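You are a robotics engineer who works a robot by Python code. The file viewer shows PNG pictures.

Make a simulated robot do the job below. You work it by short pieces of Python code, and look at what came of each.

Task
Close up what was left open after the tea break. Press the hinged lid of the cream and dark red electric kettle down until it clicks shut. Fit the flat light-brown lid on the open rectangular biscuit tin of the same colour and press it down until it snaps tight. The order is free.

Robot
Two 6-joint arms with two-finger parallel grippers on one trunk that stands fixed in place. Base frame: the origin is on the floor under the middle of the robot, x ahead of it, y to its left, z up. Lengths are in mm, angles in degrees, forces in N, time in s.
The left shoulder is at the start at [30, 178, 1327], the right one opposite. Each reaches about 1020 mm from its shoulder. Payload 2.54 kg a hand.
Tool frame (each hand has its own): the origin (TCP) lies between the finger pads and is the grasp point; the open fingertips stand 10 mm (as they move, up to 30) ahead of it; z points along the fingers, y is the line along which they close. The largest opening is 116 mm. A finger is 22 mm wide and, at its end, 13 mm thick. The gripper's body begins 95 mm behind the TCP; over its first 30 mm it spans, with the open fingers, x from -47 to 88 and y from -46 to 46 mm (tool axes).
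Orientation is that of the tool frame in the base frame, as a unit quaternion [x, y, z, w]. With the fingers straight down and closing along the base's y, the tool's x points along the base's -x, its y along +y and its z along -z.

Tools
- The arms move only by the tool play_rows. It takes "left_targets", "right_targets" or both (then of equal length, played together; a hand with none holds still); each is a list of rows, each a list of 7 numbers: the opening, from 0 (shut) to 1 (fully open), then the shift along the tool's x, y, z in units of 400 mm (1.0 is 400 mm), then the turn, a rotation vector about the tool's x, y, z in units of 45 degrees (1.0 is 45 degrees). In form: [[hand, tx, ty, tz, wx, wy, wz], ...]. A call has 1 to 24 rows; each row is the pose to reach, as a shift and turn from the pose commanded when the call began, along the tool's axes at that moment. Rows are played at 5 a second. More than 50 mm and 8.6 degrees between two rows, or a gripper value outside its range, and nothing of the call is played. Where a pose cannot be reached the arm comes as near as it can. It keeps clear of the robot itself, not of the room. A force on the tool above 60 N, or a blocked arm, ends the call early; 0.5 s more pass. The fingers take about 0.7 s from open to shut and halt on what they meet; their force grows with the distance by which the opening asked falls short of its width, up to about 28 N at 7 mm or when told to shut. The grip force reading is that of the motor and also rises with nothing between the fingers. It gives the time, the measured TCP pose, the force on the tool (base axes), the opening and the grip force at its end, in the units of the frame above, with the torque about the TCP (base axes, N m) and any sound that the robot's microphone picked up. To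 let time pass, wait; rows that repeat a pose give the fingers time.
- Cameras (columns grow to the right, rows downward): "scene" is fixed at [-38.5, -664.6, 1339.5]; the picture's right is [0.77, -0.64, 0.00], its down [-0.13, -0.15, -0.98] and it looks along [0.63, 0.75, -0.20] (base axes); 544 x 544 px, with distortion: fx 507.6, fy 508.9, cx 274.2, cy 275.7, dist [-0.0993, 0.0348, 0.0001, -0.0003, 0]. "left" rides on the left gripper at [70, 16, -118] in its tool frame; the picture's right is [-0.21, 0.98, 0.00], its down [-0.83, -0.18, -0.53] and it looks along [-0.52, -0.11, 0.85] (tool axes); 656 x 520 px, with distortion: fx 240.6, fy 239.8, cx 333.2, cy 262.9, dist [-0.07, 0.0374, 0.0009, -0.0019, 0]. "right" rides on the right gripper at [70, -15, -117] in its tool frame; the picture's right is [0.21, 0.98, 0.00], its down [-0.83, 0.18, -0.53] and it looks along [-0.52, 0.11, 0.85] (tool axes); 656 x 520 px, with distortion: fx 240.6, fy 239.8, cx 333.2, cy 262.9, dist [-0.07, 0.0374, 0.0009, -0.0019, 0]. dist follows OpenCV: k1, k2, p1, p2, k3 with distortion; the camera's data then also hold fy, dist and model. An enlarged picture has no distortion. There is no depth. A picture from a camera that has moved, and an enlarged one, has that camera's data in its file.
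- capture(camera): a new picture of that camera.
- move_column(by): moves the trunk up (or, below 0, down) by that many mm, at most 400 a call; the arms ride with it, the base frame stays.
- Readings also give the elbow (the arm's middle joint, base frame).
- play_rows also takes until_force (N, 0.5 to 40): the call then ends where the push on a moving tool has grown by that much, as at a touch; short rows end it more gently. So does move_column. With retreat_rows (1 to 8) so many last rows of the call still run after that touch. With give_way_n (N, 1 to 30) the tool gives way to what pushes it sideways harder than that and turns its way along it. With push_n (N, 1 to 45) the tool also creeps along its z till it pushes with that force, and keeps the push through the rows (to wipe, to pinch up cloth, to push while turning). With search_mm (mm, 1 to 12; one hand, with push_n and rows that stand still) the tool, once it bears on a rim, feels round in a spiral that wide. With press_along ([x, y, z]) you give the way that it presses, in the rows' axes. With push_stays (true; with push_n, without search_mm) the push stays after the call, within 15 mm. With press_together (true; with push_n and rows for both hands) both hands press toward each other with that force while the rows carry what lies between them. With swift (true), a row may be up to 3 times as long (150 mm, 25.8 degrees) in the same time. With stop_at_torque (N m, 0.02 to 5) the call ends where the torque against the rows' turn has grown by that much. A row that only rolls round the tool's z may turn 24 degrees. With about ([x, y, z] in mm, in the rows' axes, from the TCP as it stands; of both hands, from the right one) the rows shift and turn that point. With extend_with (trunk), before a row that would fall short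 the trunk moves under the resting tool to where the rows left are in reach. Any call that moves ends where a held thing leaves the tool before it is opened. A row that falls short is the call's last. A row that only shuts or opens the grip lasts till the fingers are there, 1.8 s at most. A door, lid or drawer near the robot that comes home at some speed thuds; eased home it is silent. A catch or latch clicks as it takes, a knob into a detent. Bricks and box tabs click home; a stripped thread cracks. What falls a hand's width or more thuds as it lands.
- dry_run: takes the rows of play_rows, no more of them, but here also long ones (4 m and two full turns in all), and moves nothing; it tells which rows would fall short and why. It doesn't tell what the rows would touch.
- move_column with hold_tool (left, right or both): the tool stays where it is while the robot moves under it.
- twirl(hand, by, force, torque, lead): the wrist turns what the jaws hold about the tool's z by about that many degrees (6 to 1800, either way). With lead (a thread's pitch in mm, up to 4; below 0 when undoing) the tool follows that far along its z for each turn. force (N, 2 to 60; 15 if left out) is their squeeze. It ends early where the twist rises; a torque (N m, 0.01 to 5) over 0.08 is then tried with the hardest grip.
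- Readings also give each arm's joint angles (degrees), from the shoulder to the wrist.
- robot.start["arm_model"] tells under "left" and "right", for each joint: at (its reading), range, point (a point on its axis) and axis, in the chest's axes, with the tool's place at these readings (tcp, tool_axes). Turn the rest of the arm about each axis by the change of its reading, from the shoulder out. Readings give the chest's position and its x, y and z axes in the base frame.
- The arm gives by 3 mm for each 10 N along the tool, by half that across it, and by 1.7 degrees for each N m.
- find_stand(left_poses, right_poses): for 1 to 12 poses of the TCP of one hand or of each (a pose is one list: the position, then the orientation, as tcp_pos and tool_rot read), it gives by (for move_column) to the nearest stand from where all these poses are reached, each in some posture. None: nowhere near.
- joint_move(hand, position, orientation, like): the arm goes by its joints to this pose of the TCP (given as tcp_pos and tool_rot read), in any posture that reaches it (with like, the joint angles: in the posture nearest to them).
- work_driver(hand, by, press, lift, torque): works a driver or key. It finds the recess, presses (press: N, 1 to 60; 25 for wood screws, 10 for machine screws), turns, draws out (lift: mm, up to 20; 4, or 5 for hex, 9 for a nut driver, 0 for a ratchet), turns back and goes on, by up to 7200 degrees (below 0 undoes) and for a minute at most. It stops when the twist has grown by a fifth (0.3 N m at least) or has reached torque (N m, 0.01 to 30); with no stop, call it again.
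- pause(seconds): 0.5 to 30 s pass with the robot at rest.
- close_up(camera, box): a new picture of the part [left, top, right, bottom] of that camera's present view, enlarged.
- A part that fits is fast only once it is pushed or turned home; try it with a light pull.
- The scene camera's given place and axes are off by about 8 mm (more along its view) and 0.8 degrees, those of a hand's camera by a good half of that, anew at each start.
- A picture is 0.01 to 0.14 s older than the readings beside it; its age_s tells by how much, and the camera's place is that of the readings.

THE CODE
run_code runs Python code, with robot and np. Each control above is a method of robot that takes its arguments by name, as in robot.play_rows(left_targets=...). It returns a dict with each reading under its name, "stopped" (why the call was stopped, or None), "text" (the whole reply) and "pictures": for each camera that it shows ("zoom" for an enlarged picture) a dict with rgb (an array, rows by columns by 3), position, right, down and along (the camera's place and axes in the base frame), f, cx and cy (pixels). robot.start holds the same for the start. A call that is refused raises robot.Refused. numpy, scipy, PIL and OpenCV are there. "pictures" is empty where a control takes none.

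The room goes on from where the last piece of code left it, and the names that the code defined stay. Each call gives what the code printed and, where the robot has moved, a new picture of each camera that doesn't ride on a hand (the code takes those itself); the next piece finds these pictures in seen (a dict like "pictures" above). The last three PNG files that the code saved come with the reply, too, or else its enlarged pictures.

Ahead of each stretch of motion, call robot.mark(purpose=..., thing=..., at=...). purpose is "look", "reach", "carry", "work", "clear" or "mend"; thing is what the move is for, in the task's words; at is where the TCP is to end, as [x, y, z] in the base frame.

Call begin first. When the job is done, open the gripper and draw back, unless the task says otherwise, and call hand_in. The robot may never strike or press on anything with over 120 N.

Request:
begin()

```text
The code runs in /workdir/runs/start0.
time: 0.0
left_tcp_pos: [327.3, 403.6, 1335.2]
left_tool_rot: [0.0, 1.0, 0.001, 0.0]
left_wrist_force: [0.7, 0.2, 0.7]
left_torque: [-0.03, -0.04, -0.01]
left_width: 116.0
left_gripper_force: 0.0
left_joint angles: [37.3, -6.8, 0.0, 107.0, 0.1, 89.9, -37.3]
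left_elbow: [-2.5, 151.5, 1678.6]
right_tcp_pos: [533.5, -260.4, 1400.4]
right_tool_rot: [0.0, 1.0, 0.0, -0.001]
right_wrist_force: [-0.6, -0.6, 0.3]
right_torque: [-0.03, -0.01, 0.01]
right_width: 116.0
right_gripper_force: 0.0
right_joint angles: [9.5, 13.6, 0.0, 94.0, 0.0, 89.9, -9.5]
right_elbow: [110.6, -190.2, 1668.6]
trunk travel left (down, up): [-375.0, 165.0]
chest position: [2.2, 0.1, 1325.9]
chest axes: [[1.0, 0.0, -0.0021], [0.0, 1.0, -0.0002], [0.0021, 0.0002, 1.0]]
at 0 s; pictures: scene
```

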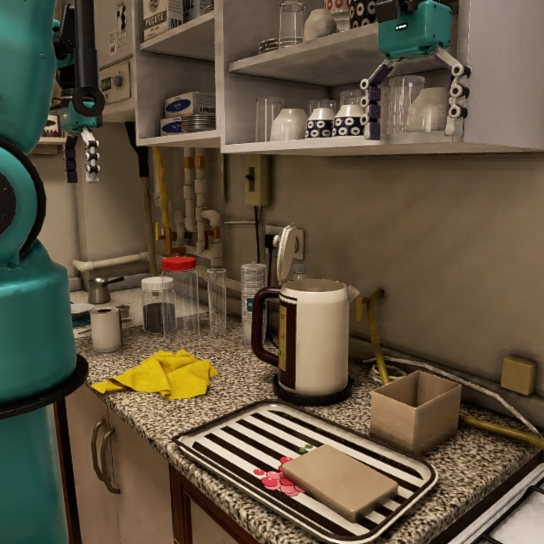

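```python
from PIL import Image
import cv2, json
print({k:v for k,v in robot.start.items() if k not in('pictures','text')})
P={}
for c in ['left','right']:
    r=robot.capture(camera=c); P[c]=r['pictures'][c]
    Image.fromarray(P[c]['rgb']).save(c+'0.png')
    print({k:v for k,v in P[c].items() if k!='rgb'})
r=robot.close_up(camera='scene',box=[230,200,410,420]); z=r['pictures']['zoom']; print({k:v for k,v in z.items() if k!='rgb'}, z['rgb'].shape)
Image.fromarray(z['rgb']).save('z0.png'); P['z0']=z
```

```text
{'stopped': None, 'time': 0.0, 'left_tcp_pos': [327.3, 403.6, 1335.2], 'left_tool_rot': [0.0, 1.0, 0.001, 0.0], 'left_wrist_force': [0.7, 0.2, 0.7], 'left_torque': [-0.03, -0.04, -0.01], 'left_width': 116.0, 'left_gripper_force': 0.0, 'left_joint angles': [37.3, -6.8, 0.0, 107.0, 0.1, 89.9, -37.3], 'left_elbow': [-2.5, 151.5, 1678.6], 'right_tcp_pos': [533.5, -260.4, 1400.4], 'right_tool_rot': [0.0, 1.0, 0.0, -0.001], 'right_wrist_force': [-0.6, -0.6, 0.3], 'right_torque': [-0.03, -0.01, 0.01], 'right_width': 116.0, 'right_gripper_force': 0.0, 'right_joint angles': [9.5, 13.6, 0.0, 94.0, 0.0, 89.9, -9.5], 'right_elbow': [110.6, -190.2, 1668.6], 'trunk travel left (down, up)': [-375.0, 165.0], 'chest position': [2.2, 0.1, 1325.9], 'chest axes': [[1.0, 0.0, -0.0021], [0.0, 1.0, -0.0002], [0.0021, 0.0002, 1.0]], 'arm_model': {'left': {'at': [37.34, -6.81, 0.0, 106.99, 0.05, 89.92, -37.35], 'range': [[-129.0, 129.0], [-52.0, 84.0], [0.0, 0.0], [28.0, 167.0], [-164.0, 164.0], [-115.0, 115.0], [-172.0, 172.0]], 'point': [[27.6, 177.9, -162.3], [27.2, 177.8, 1.4], [17.0, 170.2, 106.7], [-6.8, 152.3, 352.4], [241.5, 341.7, 257.7], [321.0, 402.3, 257.8], [321.3, 402.3, 192.8]], 'axis': [[-0.0021, -0.0002, 1.0], [0.0, 0.0, 0.0], [0.0, 0.0, 0.0], [0.0, 0.0, 0.0], [-0.7951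, -0.6065, -0.0018], [-0.6065, 0.7951, -0.002], [-0.0037, -0.0003, 1.0]], 'slides': [False, False, False, False, False, False, False], 'tcp': [322.0, 402.4, 12.8], 'tool_axes': [[-1.0, 0.0001, -0.0037], [0.0002, 1.0, 0.0003], [0.0037, 0.0003, -1.0]]}, 'right': {'at': [9.49, 13.63, 0.0, 94.0, 0.01, 89.93, -9.49], 'range': [[-129.0, 129.0], [-52.0, 84.0], [0.0, 0.0], [28.0, 167.0], [-164.0, 164.0], [-115.0, 115.0], [-172.0, 172.0]], 'point': [[27.6, -178.4, -162.4], [27.2, -178.4, 1.3], [51.7, -182.6, 104.5], [108.7, -192.3, 345.1], [429.9, -245.9, 323.0], [528.5, -262.4, 323.2], [528.8, -262.4, 258.2]], 'axis': [[0.0021, 0.0002, -1.0], [0.0, 0.0, 0.0], [0.0, 0.0, 0.0], [0.0, 0.0, 0.0], [0.9863, -0.1648, 0.002], [0.1648, 0.9863, 0.0007], [0.0032, 0.0002, -1.0]], 'slides': [False, False, False, False, False, False, False], 'tcp': [529.3, -262.4, 78.2], 'tool_axes': [[-1.0, 0.0, -0.0032], [0.0, 1.0, 0.0002], [0.0032, 0.0002, -1.0]]}}}
{'position': array([ 256.2,  418.6, 1453.7]), 'right': array([ 0.2138,  0.9769, -0.0021]), 'down': array([ 0.8267, -0.1798,  0.5331]), 'along': array([ 0.5204, -0.1157, -0.846 ]), 'f': 240.6, 'cx': 333.2, 'cy': 262.9, 'fy': 239.8, 'dist': array([-0.07  ,  0.0374,  0.0009, -0.0019,  0.    ]), 'model': 'radial', 'age_s': 0.019}
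{'position': array([ 465.6, -277.7, 1518.5]), 'right': array([-0.2143,  0.9768, -0.0013]), 'down': array([0.8261, 0.1819, 0.5335]), 'along': array([ 0.5213,  0.1133, -0.8458]), 'f': 240.6, 'cx': 333.2, 'cy': 262.9, 'fy': 239.8, 'dist': array([-0.07  ,  0.0374,  0.0009, -0.0019,  0.    ]), 'model': 'radial', 'age_s': 0.034}
{'position': array([ -38.5, -664.6, 1339.5]), 'right': array([ 0.7691, -0.6391,  0.    ]), 'down': array([-0.128 , -0.154 , -0.9798]), 'along': array([ 0.6262,  0.7535, -0.2002]), 'f': 1242.1, 'cx': 157.7, 'cy': 186.4, 'age_s': 0.046} (544, 544, 3)
at 0 s; pictures: left0.png, right0.png, z0.png
```

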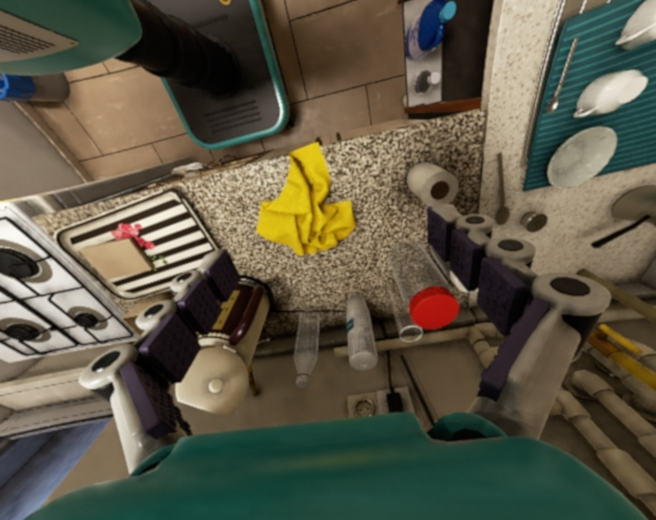

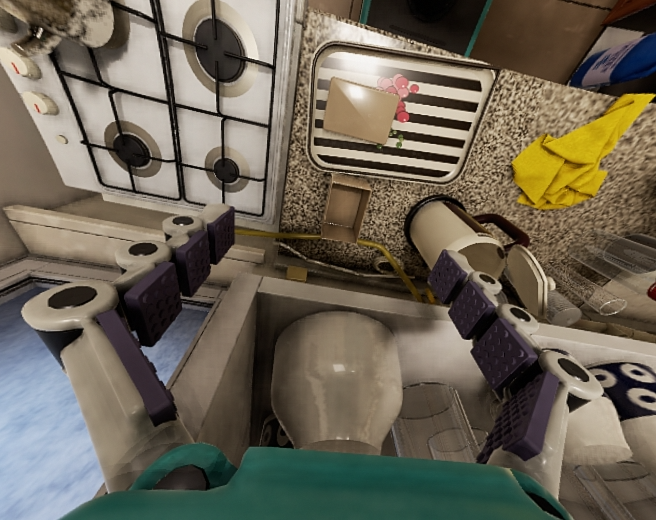

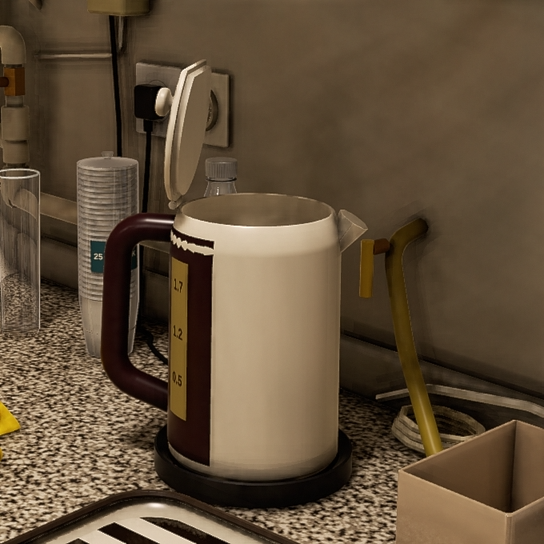

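```python
def zoom(cam,box,name):
    z=robot.close_up(camera=cam,box=box)['pictures']['zoom']; P[name]=z
    Image.fromarray(z['rgb']).save(name+'.png'); print(name,{k:v for k,v in z.items() if k!='rgb'}, z['rgb'].shape); return z
zoom('scene',[350,350,480,480],'s_tin')
zoom('scene',[270,420,410,544],'s_lid')
zoom('right',[290,150,400,260],'r_tin')
```

```text
s_tin {'position': array([ -38.5, -664.6, 1339.5]), 'right': array([ 0.7691, -0.6391,  0.    ]), 'down': array([-0.128 , -0.154 , -0.9798]), 'along': array([ 0.6262,  0.7535, -0.2002]), 'f': 2028.1, 'cx': -304.2, 'cy': -296.5, 'age_s': 0.046} (544, 544, 3)
s_lid {'position': array([ -38.5, -664.6, 1339.5]), 'right': array([ 0.7691, -0.6391,  0.    ]), 'down': array([-0.128 , -0.154 , -0.9798]), 'along': array([ 0.6262,  0.7535, -0.2002]), 'f': 1908.8, 'cx': 16.1, 'cy': -520.8, 'age_s': 0.046} (544, 544, 3)
r_tin {'position': array([ 465.6, -277.7, 1518.5]), 'right': array([-0.2143,  0.9768, -0.0013]), 'down': array([0.8261, 0.1819, 0.5335]), 'along': array([ 0.5213,  0.1133, -0.8458]), 'f': 1111.7, 'cx': 271.0, 'cy': 534.3, 'age_s': 0.034} (521, 656, 3)
at 0 s; pictures: s_tin.png, s_lid.png, r_tin.png
```

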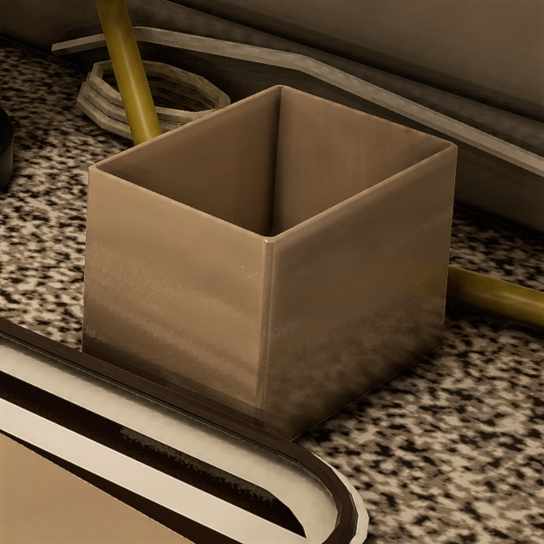

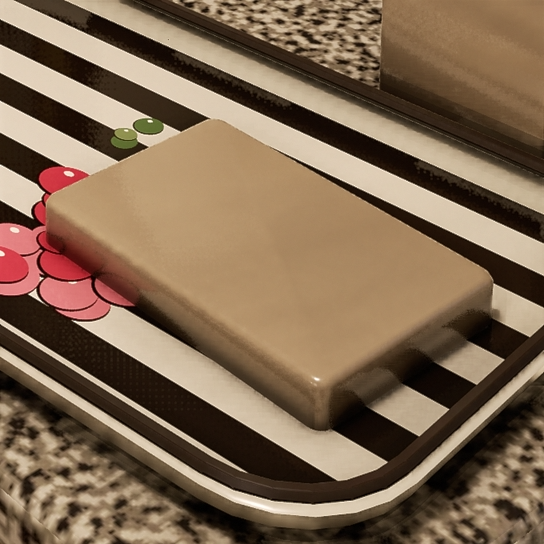

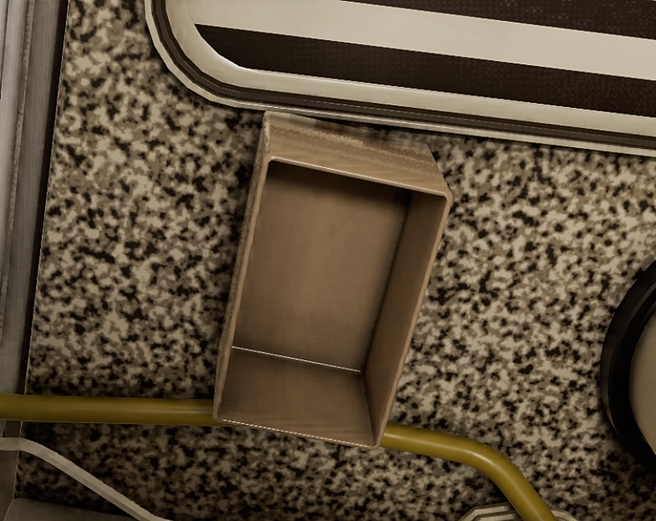

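```python
zoom('right',[305,55,415,165],'r_lid')
zoom('right',[400,180,570,340],'r_ket')
zoom('left',[150,260,300,430],'l_ket')
```

```text
r_lid {'position': array([ 465.6, -277.7, 1518.5]), 'right': array([-0.2143,  0.9768, -0.0013]), 'down': array([0.8261, 0.1819, 0.5335]), 'along': array([ 0.5213,  0.1133, -0.8458]), 'f': 1070.5, 'cx': 202.2, 'cy': 963.1, 'age_s': 0.034} (521, 656, 3)
r_ket {'position': array([ 465.6, -277.7, 1518.5]), 'right': array([-0.2143,  0.9768, -0.0013]), 'down': array([0.8261, 0.1819, 0.5335]), 'along': array([ 0.5213,  0.1133, -0.8458]), 'f': 753.5, 'cx': -163.0, 'cy': 270.7, 'age_s': 0.034} (521, 656, 3)
l_ket {'position': array([ 256.2,  418.6, 1453.7]), 'right': array([ 0.2138,  0.9769, -0.0021]), 'down': array([ 0.8267, -0.1798,  0.5331]), 'along': array([ 0.5204, -0.1157, -0.846 ]), 'f': 714.4, 'cx': 656.4, 'cy': 9.2, 'age_s': 0.019} (521, 656, 3)
at 0 s; pictures: r_lid.png, r_ket.png, l_ket.png
```

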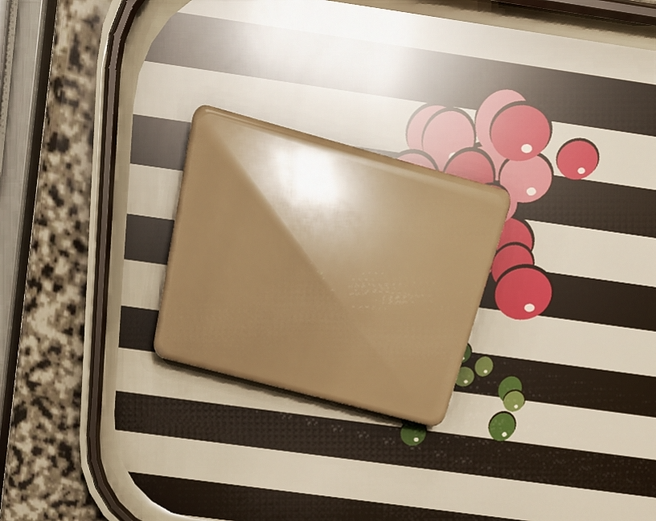

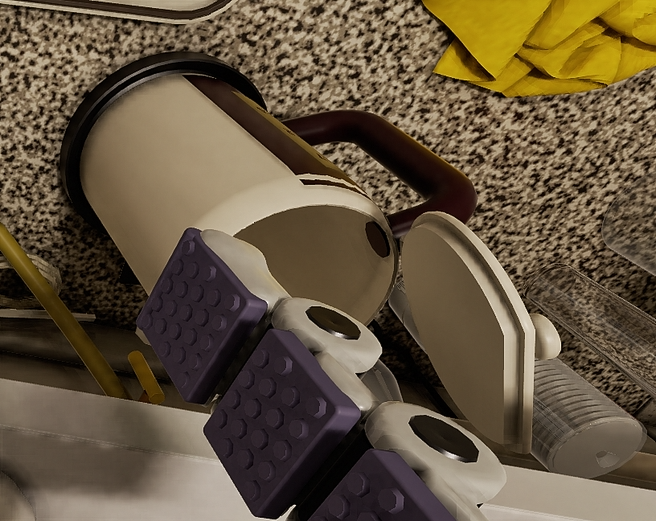

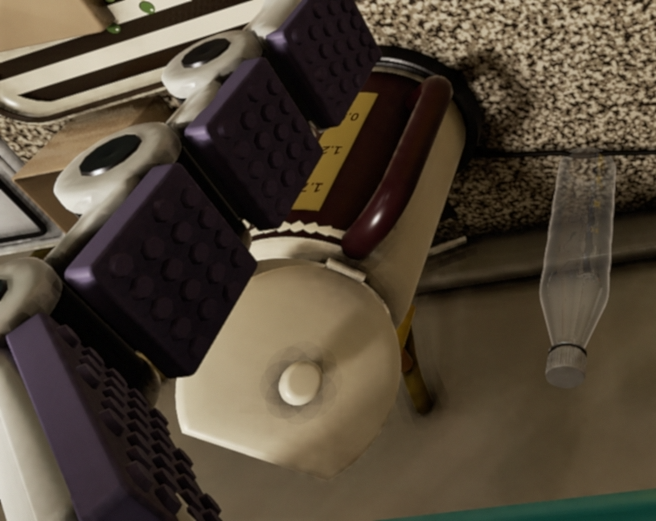

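```python
from scipy.spatial.transform import Rotation as Rot
def ray(p,u,v):
    if 'dist' in p:
        K=np.array([[p['f'],0,p['cx']],[0,p['fy'],p['cy']],[0,0,1]])
        x,y=cv2.undistortPoints(np.array([[[u,v]]],float),K,np.array(p['dist']))[0,0]
    else: x,y=(u-p['cx'])/p['f'],(v-p['cy'])/p['f']
    d=np.array(p['along'])+x*np.array(p['right'])+y*np.array(p['down']); return np.array(p['position'],float),d/np.linalg.norm(d)
def tri(*obs):
    A=np.zeros((3,3));b=np.zeros(3);rs=[]
    for n,u,v in obs:
        o,d=ray(P[n],u,v);M=np.eye(3)-np.outer(d,d);A+=M;b+=M@o;rs.append((o,M))
    X=np.linalg.solve(A,b);return X,[round(float(np.linalg.norm(M@(X-o))),1) for o,M in rs]
def onz(n,u,v,z):
    o,d=ray(P[n],u,v);return o+d*(z-o[2])/d[2]
def proj(n,X):
    p=P[n];d=np.array(X,float)-p['position'];x=d@p['right']/(d@p['along']);y=d@p['down']/(d@p['along'])
    if 'dist' in p:
        k1,k2,p1,p2,k3=p['dist'];r2=x*x+y*y;f=1+k1*r2+k2*r2*r2
        x,y=x*f+2*p1*x*y+p2*(r2+2*x*x),y*f+p1*(r2+2*y*y)+2*p2*x*y
        return np.array([p['cx']+p['f']*x,p['cy']+p['fy']*y])
    return np.array([p['cx']+p['f']*x,p['cy']+p['f']*y])
np.set_printoptions(precision=1,suppress=True)
for nm,a,b,L in [('tin','s_tin','r_tin',[((268,239),(266,155)),((88,168),(451,195)),((280,84),(380,447)),((459,144),(214,418))]),('lid','s_lid','r_lid',[((318,387),(198,104)),((43,195),(512,188)),((215,116),(442,429)),((497,275),(153,357))])]:
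    C=[]
    for s,r in L:
        X,e=tri((a,*s),(b,*r));C.append(X);print(nm,X,e)
    C=np.array(C);print(C.mean(0),[np.linalg.norm(C[i]-C[(i+1)%4]).round(1) for i in range(4)],[np.degrees(np.arctan2(*(C[(i+1)%4]-C[i])[1::-1])).round(1) for i in range(4)])
print('knob',tri(('z0',163,101),('r_ket',548,336),('l_ket',299,384)))
print('hinge',tri(('z0',175,203),('l_ket',346,270)))
print('lidtip',tri(('z0',203,62),('r_ket',528,440)))
print('tin bottom', tri(('s_tin',262,425),('r_tin',264,113)))
print('lid bottom', onz('s_lid',322,430,900))
print('cab', tri(('scene0',0,0),) if 0 else '')
P['scene0']=robot.start['pictures']['scene']
zoom('scene',[150,0,544,200],'s_cab')
```

```text
tin [ 590.  -252.4  983.6] [1.1, 1.1]
tin [ 590.5 -162.8  981.2] [0.1, 0.1]
tin [ 729.3 -160.2  981.4] [0.5, 0.5]
tin [ 730.  -250.6  982.5] [1.0, 1.0]
[ 660.  -206.5  982.2] [np.float64(89.7), np.float64(138.8), np.float64(90.4), np.float64(140.0)] [np.float64(89.7), np.float64(1.1), np.float64(-89.6), np.float64(-179.3)]
lid [ 399.1 -295.3  915. ] [0.3, 0.3]
lid [ 399.4 -150.5  916.6] [2.4, 2.4]
lid [ 499.9 -147.1  911.4] [1.4, 1.4]
lid [ 498.6 -295.3  913.4] [0.7, 0.7]
[ 449.2 -222.1  914.1] [np.float64(144.7), np.float64(100.7), np.float64(148.3), np.float64(99.5)] [np.float64(89.9), np.float64(2.0), np.float64(-90.5), np.float64(179.9)]
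knob (array([ 617.3,  121.1, 1209. ]), [6.6, 5.0, 3.4])
hinge (array([ 626.6,  110.2, 1119.3]), [3.1, 3.1])
lidtip (array([ 667.2,  129.5, 1233. ]), [4.0, 4.0])
tin bottom (array([ 587.6, -255.3,  907.6]), [0.2, 0.2])
lid bottom [ 399.4 -297.8  900. ]
cab 
s_cab {'position': array([ -38.5, -664.6, 1339.5]), 'right': array([ 0.8, -0.6,  0. ]), 'down': array([-0.1, -0.2, -1. ]), 'along': array([ 0.6,  0.8, -0.2]), 'f': 669.7, 'cx': 169.2, 'cy': 385.3, 'age_s': 0.046} (544, 544, 3)
at 0 s; pictures: s_cab.png
```

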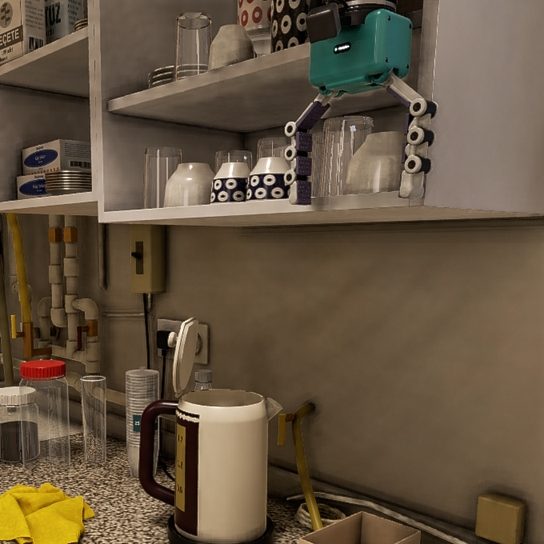

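```python
np.set_printoptions(precision=2,suppress=True)
zoom('right',[200,230,360,350],'r_cab')
zoom('scene',[400,90,544,190],'s_cab2')
zoom('scene',[245,210,365,330],'s_ket')
```

```text
r_cab {'position': array([ 465.6, -277.7, 1518.5]), 'right': array([-0.21,  0.98, -0.  ]), 'down': array([0.83, 0.18, 0.53]), 'along': array([ 0.52,  0.11, -0.85]), 'f': 968.4, 'cx': 546.7, 'cy': 148.5, 'age_s': 0.034} (521, 656, 3)
s_cab2 {'position': array([ -38.5, -664.6, 1339.5]), 'right': array([ 0.77, -0.64,  0.  ]), 'down': array([-0.13, -0.15, -0.98]), 'along': array([ 0.63,  0.75, -0.2 ]), 'f': 1797.8, 'cx': -449.8, 'cy': 765.7, 'age_s': 0.046} (544, 544, 3)
s_ket {'position': array([ -38.5, -664.6, 1339.5]), 'right': array([ 0.77, -0.64,  0.  ]), 'down': array([-0.13, -0.15, -0.98]), 'along': array([ 0.63,  0.75, -0.2 ]), 'f': 2291.1, 'cx': 132.1, 'cy': 297.9, 'age_s': 0.046} (544, 544, 3)
at 0 s; pictures: r_cab.png, s_cab2.png, s_ket.png
```

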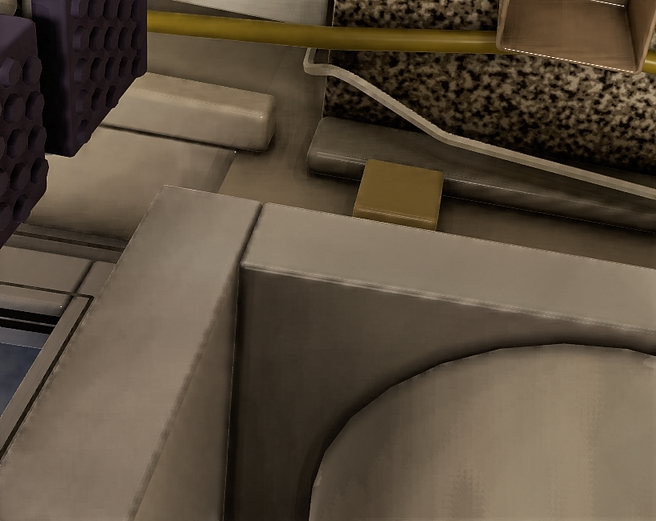

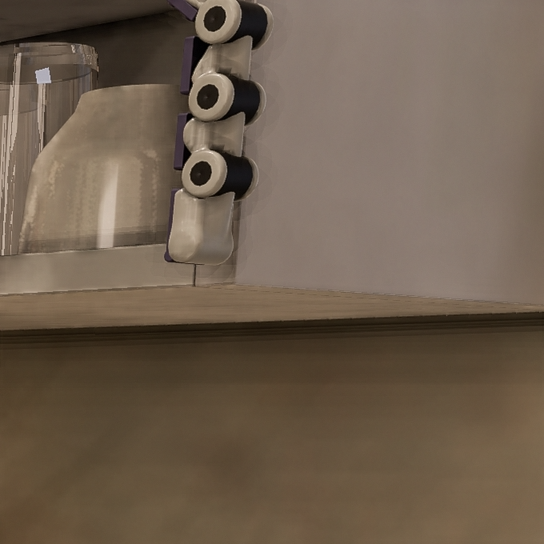

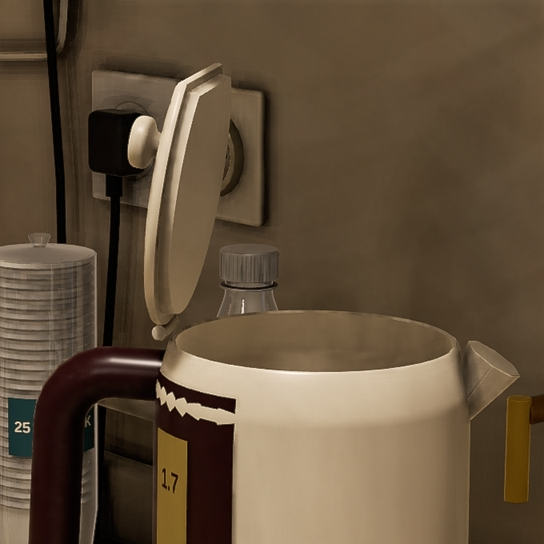

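```python
print(tri(('s_cab2',193,287),('r_cab',262,203)), tri(('s_cab2',236,284),('r_cab',163,184)))
for u,v in [(650,268)]: print(onz('r_cab',u,v,1378))
for u,v in [(222,153),(137,146),(340,147)]:
    o,d=ray(P['scene0'],u,v); print(o+d*(585-o[0])/d[0])
# kettle rim circle fit
from scipy.optimize import least_squares
rim={'s_ket':[(175,343),(200,324),(250,313),(310,310),(380,314),(430,325),(459,345),(430,361),(380,369),(320,372),(250,369),(200,359)],
     'r_ket':[(237,234),(270,214),(320,204),(360,211),(390,232),(399,262),(391,296),(375,320)]}
def res(q):
    r=[]
    for n,L in rim.items():
        for u,v in L:
            o,d=ray(P[n],u,v)
            t=np.linspace(0,2*np.pi,1500);X=np.c_[q[0]+q[3]*np.cos(t),q[1]+q[3]*np.sin(t),np.full_like(t,q[2])]-o
            r.append(np.linalg.norm(X-np.outer(X@d,d),axis=1).min())
    return np.array(r)
s=least_squares(res,[650,60,1120,62],diff_step=1e-4);print(s.x,s.fun)
print('knob',tri(('s_ket',140,142),('r_ket',548,336)),tri(('s_ket',134,142),('l_ket',299,384)),tri(('r_ket',552,336),('l_ket',299,384)))
print('hinge',tri(('s_ket',160,333),('l_ket',330,264)),tri(('s_ket',168,325),('l_ket',346,270)))
print('top corners',tri(('s_ket',180,84),('l_ket',182,432)),tri(('s_ket',220,63),('l_ket',326,476)))
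print('top corners r',tri(('s_ket',180,84),('r_ket',532,338)),tri(('s_ket',220,63),('r_ket',530,452)))
print('top corners rl',tri(('l_ket',182,432),('r_ket',532,338)),tri(('l_ket',326,476),('r_ket',530,452)))
```

```text
(array([ 568.6 , -301.61, 1380.87]), [4.3, 4.3]) (array([ 568.02, -318.28, 1381.27]), [4.1, 4.1])
[ 573.73 -234.49 1378.  ]
[ 585.    260.45 1380.13]
[ 585.    681.18 1413.  ]
[ 585.    -82.26 1380.23]
[ 672.57   66.16 1112.93   67.1 ] [3.76 3.3  1.41 0.76 0.21 0.38 1.09 0.05 0.4  0.38 0.09 0.75 1.43 0.38
 0.62 0.59 1.46 0.92 0.51 0.15]
knob (array([ 621.32,  130.23, 1203.04]), [4.8, 4.8]) (array([ 617.52,  119.81, 1206.64]), [5.1, 5.1]) (array([ 613.77,  123.36, 1214.68]), [0.4, 0.4])
hinge (array([ 617.61,  102.46, 1119.76]), [3.1, 3.1]) (array([ 627.64,  109.64, 1119.88]), [2.0, 2.0])
top corners (array([ 601.76,   70.94, 1237.66]), [4.7, 4.7]) (array([ 670.54,  123.31, 1236.55]), [2.9, 2.9])
top corners r (array([ 608.73,   86.18, 1233.15]), [3.2, 3.2]) (array([ 673.2 ,  133.41, 1234.89]), [4.2, 4.2])
top corners rl (array([ 600.61,   73.93, 1244.82]), [1.0, 1.0]) (array([ 665.95,  127.03, 1242.53]), [0.4, 0.4])
at 0 s; pictures: none, as the robot has not moved
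```

```python
from scipy.spatial.transform import Slerp
from scipy.interpolate import PchipInterpolator, CubicSpline
S=dict(robot.start)
def upd(r):
    for k,v in r.items():
        if k not in('pictures','text'): S[k]=v
    return r
def pose(h): return np.array(S[h+'_tcp_pos'],float),Rot.from_quat(S[h+'_tool_rot'])
DOWN=Rot.from_quat([0,1,0,0])
def Rdown(yaw): return Rot.from_euler('z',yaw,degrees=True)*DOWN
def Rtilt(az,pitch):  # fingers point along azimuth az, pitch deg below horizontal, camera underneath
    return Rot.from_euler('z',az,degrees=True)*Rot.from_euler('y',-(90-pitch),degrees=True)*DOWN
def rows_from(p0,R0,L):
    return [[float(g)]+list(map(float,R0.inv().apply(np.array(p)-p0)/400))+list(map(float,(R0.inv()*R).as_rotvec(degrees=True)/45)) for p,R,g in L]
def chk(rows):
    a=np.array([[0]*7]+rows);d=np.linalg.norm(np.diff(a[:,1:4],axis=0),axis=1)*400
    Rs=Rot.from_rotvec(a[:,4:]*45,degrees=True);w=np.degrees((Rs[:-1].inv()*Rs[1:]).magnitude())
    return len(rows),d.max().round(1),w.max().round(1)
def show(r,h):
    upd(r);print({k:r[k] for k in r if k.startswith(h) or k in('stopped','time','chest position') or 'sound' in k})
def PL(p,R): return list(map(float,p))+list(map(float,R.as_quat()))
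print(Rtilt(0,45).as_matrix())
print(robot.find_stand(right_poses=[PL([449,-222,918],Rdown(90)),PL([660,-206,985],Rdown(0)),PL([660,-206,1030],Rdown(0)),PL([449,-222,1050],Rdown(90))],
   left_poses=[PL([580,150,1240],Rtilt(-35,35)),PL([680,60,1150],Rtilt(-35,45))])['text'])
ease=lambda t:t*t*(3-2*t)
p0,R0=pose('right')
N=15;L=[]
for i in range(1,N+1):
    t=i/N
    a=ease(min(1,t/0.5)); b=ease(np.clip((t-0.15)/0.85,0,1)); c=np.clip((t-0.1)/0.9,0,1); c=0.5*c+0.5*ease(c)
    L.append(([p0[0]+(449-p0[0])*a,p0[1]+(-222-p0[1])*ease(t),p0[2]+(1250-p0[2])*b],Rdown(90*c),1))
rows1=rows_from(p0,R0,L);print(chk(rows1));print(np.array([l[0] for l in L]))
print(robot.dry_run(right_targets=rows1)['text'])
```

```text
[[-0.71  0.    0.71]
 [ 0.    1.    0.  ]
 [-0.71  0.   -0.71]]
by: -100.0
(15, np.float64(19.4), np.float64(8.3))
[[ 529.39 -259.91 1400.4 ]
 [ 518.68 -258.53 1400.4 ]
 [ 503.76 -256.41 1398.9 ]
 [ 487.03 -253.66 1392.68]
 [ 470.91 -250.44 1382.43]
 [ 457.79 -246.88 1369.02]
 [ 450.08 -243.12 1353.33]
 [ 449.   -239.28 1336.22]
 [ 449.   -235.52 1318.57]
 [ 449.   -231.96 1301.25]
 [ 449.   -228.74 1285.12]
 [ 449.   -225.99 1271.06]
 [ 449.   -223.87 1259.94]
 [ 449.   -222.49 1252.63]
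 [ 449.   -222.   1250.  ]]
every row is in reach
at 0 s; pictures: scene
```

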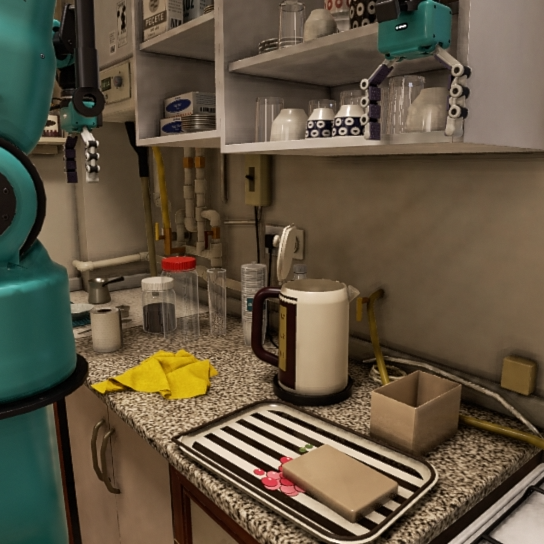

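```python
robot.mark(purpose='reach',thing='flat light-brown lid of the biscuit tin',at=[449,-222,1040])
r=robot.play_rows(right_targets=rows1);show(r,'right')
if r['stopped'] is None:
    r=robot.move_column(by=-200);show(r,'right')
def cap(c,name):
    r=robot.capture(camera=c);P[name]=r['pictures'][c];Image.fromarray(P[name]['rgb']).save(name+'.png');upd(r);P[name]['tcp']=pose(c) if c!='scene' else None;return P[name]
cap('right','r1');print({k:v for k,v in P['r1'].items() if k!='rgb'})
```

```text
{'stopped': None, 'time': 4.4, 'right_tcp_pos': [449.3, -223.6, 1252.3], 'right_tool_rot': [-0.707, 0.707, -0.001, -0.001], 'right_wrist_force': [0.3, -0.8, 0.7], 'right_torque': [0.01, 0.0, 0.01], 'right_width': 116.0, 'right_gripper_force': 0.1, 'right_joint angles': [6.2, 7.7, 0.0, 123.1, -0.1, 90.0, -96.2], 'right_elbow': [74.7, -183.8, 1676.7], "right joints allow a turn about the tool's z of": [260.0, -70.0], 'chest position': [1.8, 0.2, 1325.9]}
{'stopped': None, 'time': 7.5, 'right_tcp_pos': [450.3, -222.8, 1052.1], 'right_tool_rot': [-0.707, 0.707, -0.001, -0.001], 'right_wrist_force': [-0.7, -0.2, 0.4], 'right_torque': [0.01, 0.0, 0.03], 'right_width': 116.0, 'right_gripper_force': 0.1, 'right_joint angles': [6.2, 7.8, 0.0, 123.4, -0.1, 90.0, -96.2], 'right_elbow': [78.4, -183.0, 1482.1], 'chest position': [2.7, -0.1, 1127.2]}
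{'position': array([ 467.4, -294.2, 1168.8]), 'right': array([-0.98, -0.21,  0.  ]), 'down': array([-0.18,  0.83,  0.53]), 'along': array([-0.12,  0.52, -0.85]), 'f': 240.6, 'cx': 333.2, 'cy': 262.9, 'fy': 239.8, 'dist': array([-0.07,  0.04,  0.  , -0.  ,  0.  ]), 'model': 'radial', 'age_s': 0.037, 'tcp': (array([ 450.3, -222.8, 1052.1]), Rotation.from_matrix(array([[ 0., -1.,  0.],
                            [-1.,  0., -0.],
                            [ 0.,  0., -1.]])))}
at 8 s; pictures: scene, r1.png
```

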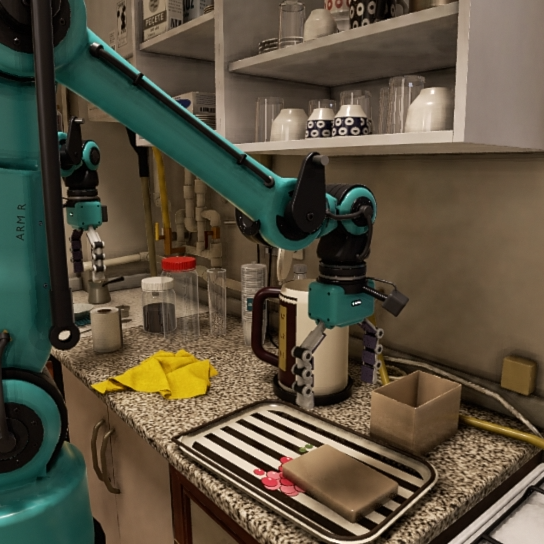

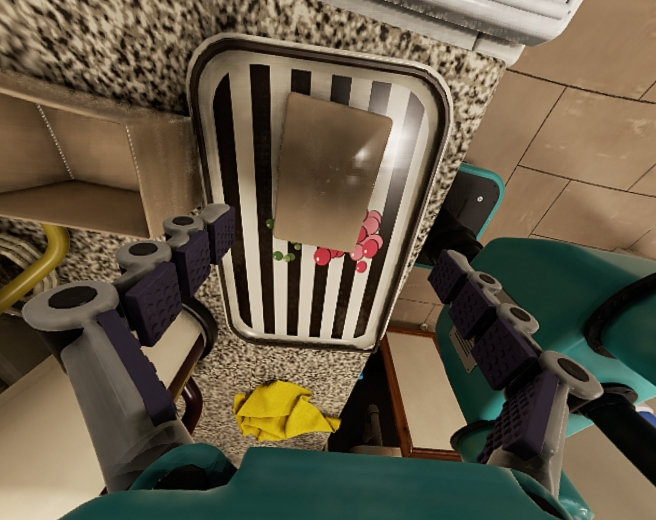

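```python
zoom('right',[250,80,420,270],'r1_lid')
zoom('right',[0,60,230,270],'r1_tin')
zoom('scene',[275,290,425,440],'s1_hand')
```

```text
r1_lid {'position': array([ 467.4, -294.2, 1168.8]), 'right': array([-0.98, -0.21,  0.  ]), 'down': array([-0.18,  0.83,  0.53]), 'along': array([-0.12,  0.52, -0.85]), 'f': 635.0, 'cx': 321.6, 'cy': 502.0, 'age_s': 0.037} (521, 656, 3)
r1_tin {'position': array([ 467.4, -294.2, 1168.8]), 'right': array([-0.98, -0.21,  0.  ]), 'down': array([-0.18,  0.83,  0.53]), 'along': array([-0.12,  0.52, -0.85]), 'f': 575.5, 'cx': 847.4, 'cy': 503.7, 'age_s': 0.037} (521, 656, 3)
s1_hand {'position': array([ -38.5, -664.6, 1339.5]), 'right': array([ 0.77, -0.64,  0.  ]), 'down': array([-0.13, -0.15, -0.98]), 'along': array([ 0.63,  0.75, -0.2 ]), 'f': 1805.9, 'cx': -2.8, 'cy': -50.5, 'age_s': 0.015} (544, 544, 3)
at 8 s; pictures: r1_lid.png, r1_tin.png, s1_hand.png
```

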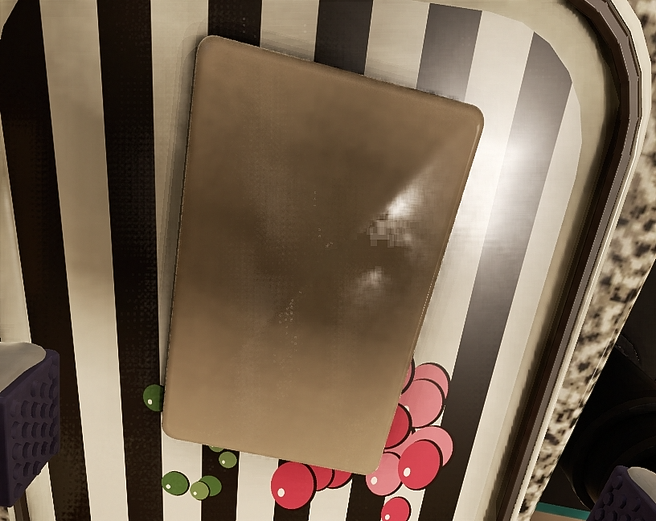

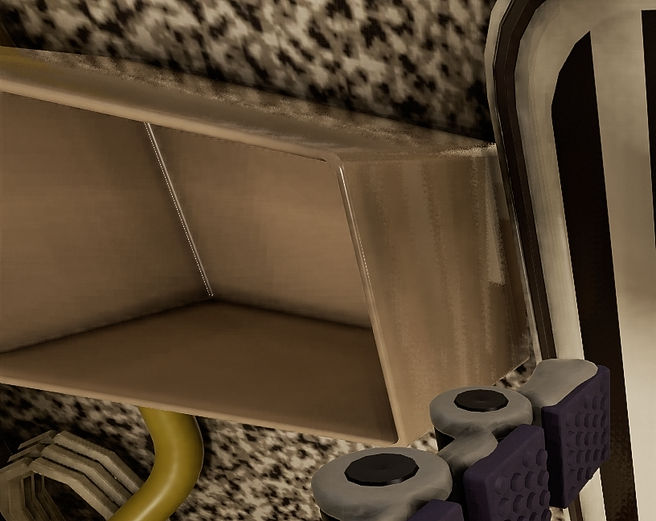

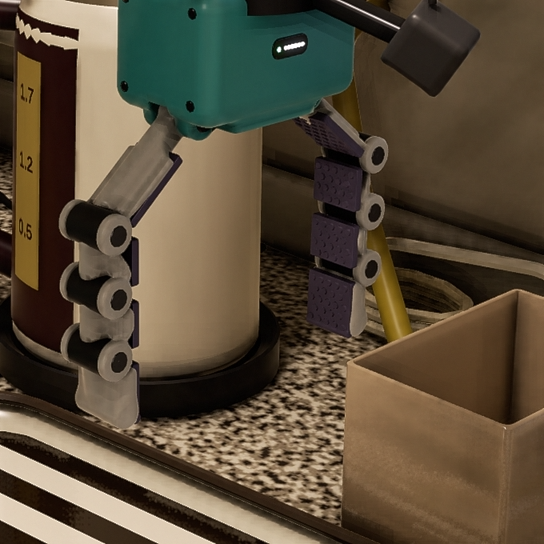

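```python
def crop(name,box,s=4,out=None):
    im=Image.fromarray(P[name]['rgb']).crop(box);im=im.resize((im.width*s,im.height*s),Image.BICUBIC);im.save((out or name+'_c')+'.png')
def blob(name,u,v,r=6):
    im=P[name]['rgb'].astype(float);w=im[v-r:v+r+1,u-r:u+r+1].min(axis=2);t=(w.max()+np.median(w))/2;m=np.clip(w-t,0,None)
    yy,xx=np.mgrid[-r:r+1,-r:r+1];return (u+(m*xx).sum()/m.sum(),v+(m*yy).sum()/m.sum())
marks={'R1':{'r_lid':(529,307),'r1_lid':(282,492),'s_lid':(69,173)},'R2':{'r_lid':(526,148),'r1_lid':(409,472)},'R3':{'r_lid':(581,170),'r1_lid':(389,515)},
 'F':{'r_lid':(505,434),'r1_lid':(169,486),'s_lid':(151,122)},'A':{'r_lid':(416,441),'r1_lid':(149,401)}}
for k,d in marks.items():
    for n in d: d[n]=blob(n,*d[n],r=4 if k in 'FA' or n=='s_lid' or k=='R3' else 6)
    print(k,{n:np.round(x,1) for n,x in d.items()},tri(*[(n,*x) for n,x in d.items()]), tri(*[(n,*x) for n,x in d.items() if n[0]=='r']))
for uv,rr in zip([(198,104),(512,188),(442,429),(153,357)],[(486,107),(377,475),(161,436),(199,33)]): print(tri(('r_lid',*uv),('r1_lid',*rr)))
print(tri(('r_tin',266,155),('r1_tin',343,153)),tri(('r_tin',451,195),('r1_tin',400,446)))
def ony(n,u,v,y):
    o,d=ray(P[n],u,v);return o+d*(y-o[1])/d[1]
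for uv in [(117,236),(118,299),(119,362),(136,427),(378,154),(376,212),(371,269),(350,337),(178,120),(325,100)]: print(uv,ony('s1_hand',*uv,-222.8-12)-pose('right')[0])
zoom('right',[170,180,270,280],'r1_fa');zoom('right',[410,230,510,330],'r1_fb');zoom('scene',[285,300,355,415],'s1_fa')
```

```text
R1 {'r_lid': array([529. , 307.3]), 'r1_lid': array([280.6, 492.1]), 's_lid': array([ 68.6, 173.3])} (array([ 444.74, -119.17,  890.31]), [6.4, 7.3, 2.1]) (array([ 443.76, -111.5 ,  869.62]), [5.9, 5.9])
R2 {'r_lid': array([526.2, 148. ]), 'r1_lid': array([406.5, 471.5])} (array([ 377.96, -132.96,  855.59]), [4.0, 4.0]) (array([ 377.96, -132.96,  855.59]), [4.0, 4.0])
R3 {'r_lid': array([580.8, 170.3]), 'r1_lid': array([386.7, 516.7])} (array([ 381.88, -104.85,  862.07]), [4.5, 4.5]) (array([ 381.88, -104.85,  862.07]), [4.5, 4.5])
F {'r_lid': array([504.4, 434.4]), 'r1_lid': array([167.8, 486.1]), 's_lid': array([149.6, 120.6])} (array([ 501.33, -110.41,  890.27]), [6.2, 7.9, 2.3]) (array([ 502.51, -107.65,  881.34]), [6.8, 6.8])
A {'r_lid': array([415.7, 439.1]), 'r1_lid': array([149.5, 401.4])} (array([ 514.43, -155.64,  887.09]), [7.1, 7.1]) (array([ 514.43, -155.64,  887.09]), [7.1, 7.1])
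(array([ 387.39, -303.65,  805.33]), [5.5, 5.5])
(array([ 397.79, -138.71,  877.22]), [4.7, 4.7])
(array([ 505.92, -145.33,  898.57]), [6.6, 6.6])
(array([ 493.17, -296.5 , 1014.69]), [3.6, 3.6])
(array([ 588.33, -259.32,  999.83]), [5.4, 5.4]) (array([ 592.74, -170.05,  991.6 ]), [6.9, 6.9])
(117, 236) [-77.63 -12.    64.8 ]
(118, 299) [-76.72 -12.    41.35]
(119, 362) [-75.79 -12.    17.51]
(136, 427) [-66.9  -12.   -10.03]
(378, 154) [ 64.36 -12.    64.99]
(376, 212) [ 64.71 -12.    40.76]
(371, 269) [ 63.13 -12.    17.1 ]
(350, 337) [ 51.69 -12.    -8.78]
(178, 120) [-48.72 -12.   101.02]
(325, 100) [ 30.78 -12.    93.47]
r1_fa {'position': array([ 467.4, -294.2, 1168.8]), 'right': array([-0.98, -0.21,  0.  ]), 'down': array([-0.18,  0.83,  0.53]), 'along': array([-0.12,  0.52, -0.85]), 'f': 1215.9, 'cx': 911.1, 'cy': 432.6, 'age_s': 0.037} (521, 656, 3)
r1_fb {'position': array([ 467.4, -294.2, 1168.8]), 'right': array([-0.98, -0.21,  0.  ]), 'down': array([-0.18,  0.83,  0.53]), 'along': array([-0.12,  0.52, -0.85]), 'f': 1209.5, 'cx': -326.7, 'cy': 171.7, 'age_s': 0.037} (521, 656, 3)
s1_fa {'position': array([ -38.5, -664.6, 1339.5]), 'right': array([ 0.77, -0.64,  0.  ]), 'down': array([-0.13, -0.15, -0.98]), 'along': array([ 0.63,  0.75, -0.2 ]), 'f': 2379.4, 'cx': 55.3, 'cy': -113.6, 'age_s': 0.015} (544, 544, 3)
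at 8 s; pictures: r1_fa.png, r1_fb.png, s1_fa.png
```

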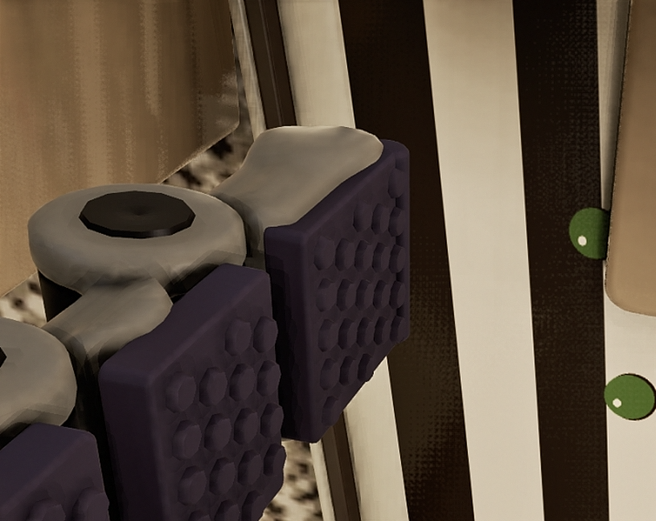

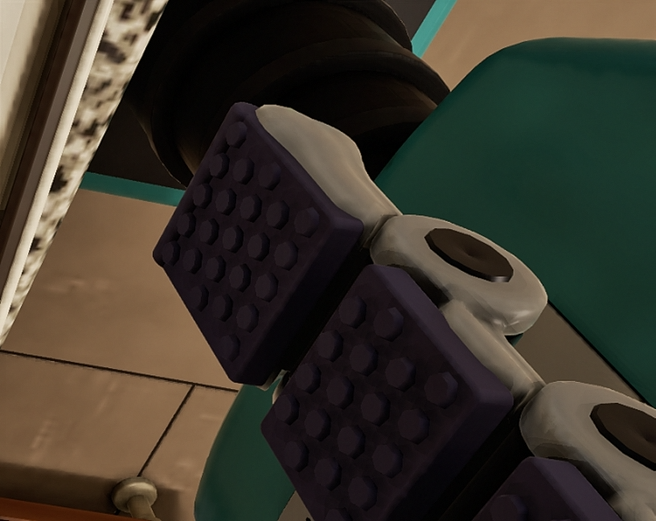

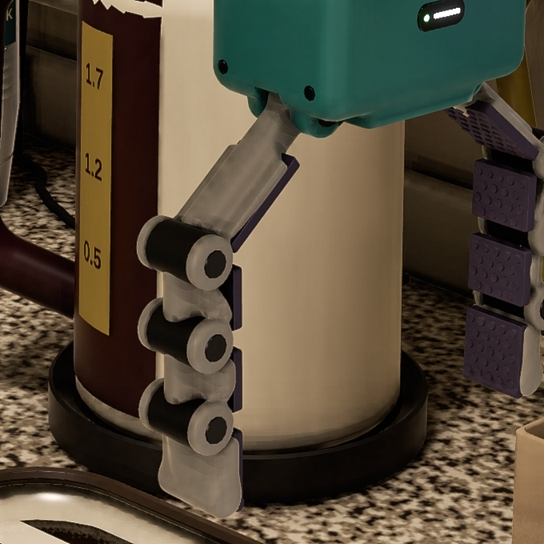

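```python
zoom('right',[10,220,200,340],'r1_fa2');zoom('right',[470,270,620,420],'r1_fb2')
# register each picture's camera and tool pose
def mkpose(p,q): return np.array(p,float),Rot.from_quat(q)
T0r=mkpose(robot.start['right_tcp_pos'],robot.start['right_tool_rot']);T0l=mkpose(robot.start['left_tcp_pos'],robot.start['left_tool_rot']);T1r=pose('right')
CAM={}
for n in P:
    CAM[n]='scene' if n[0] in 'sz' else ('right' if n[0]=='r' else 'left')
```

```text
r1_fa2 {'position': array([ 467.4, -294.2, 1168.8]), 'right': array([-0.98, -0.21,  0.  ]), 'down': array([-0.18,  0.83,  0.53]), 'along': array([-0.12,  0.52, -0.85]), 'f': 843.7, 'cx': 1130.1, 'cy': 199.5, 'age_s': 0.037} (521, 656, 3)
r1_fb2 {'position': array([ 467.4, -294.2, 1168.8]), 'right': array([-0.98, -0.21,  0.  ]), 'down': array([-0.18,  0.83,  0.53]), 'along': array([-0.12,  0.52, -0.85]), 'f': 803.8, 'cx': -398.6, 'cy': -23.3, 'age_s': 0.037} (521, 656, 3)
at 8 s; pictures: r1_fa2.png, r1_fb2.png
```

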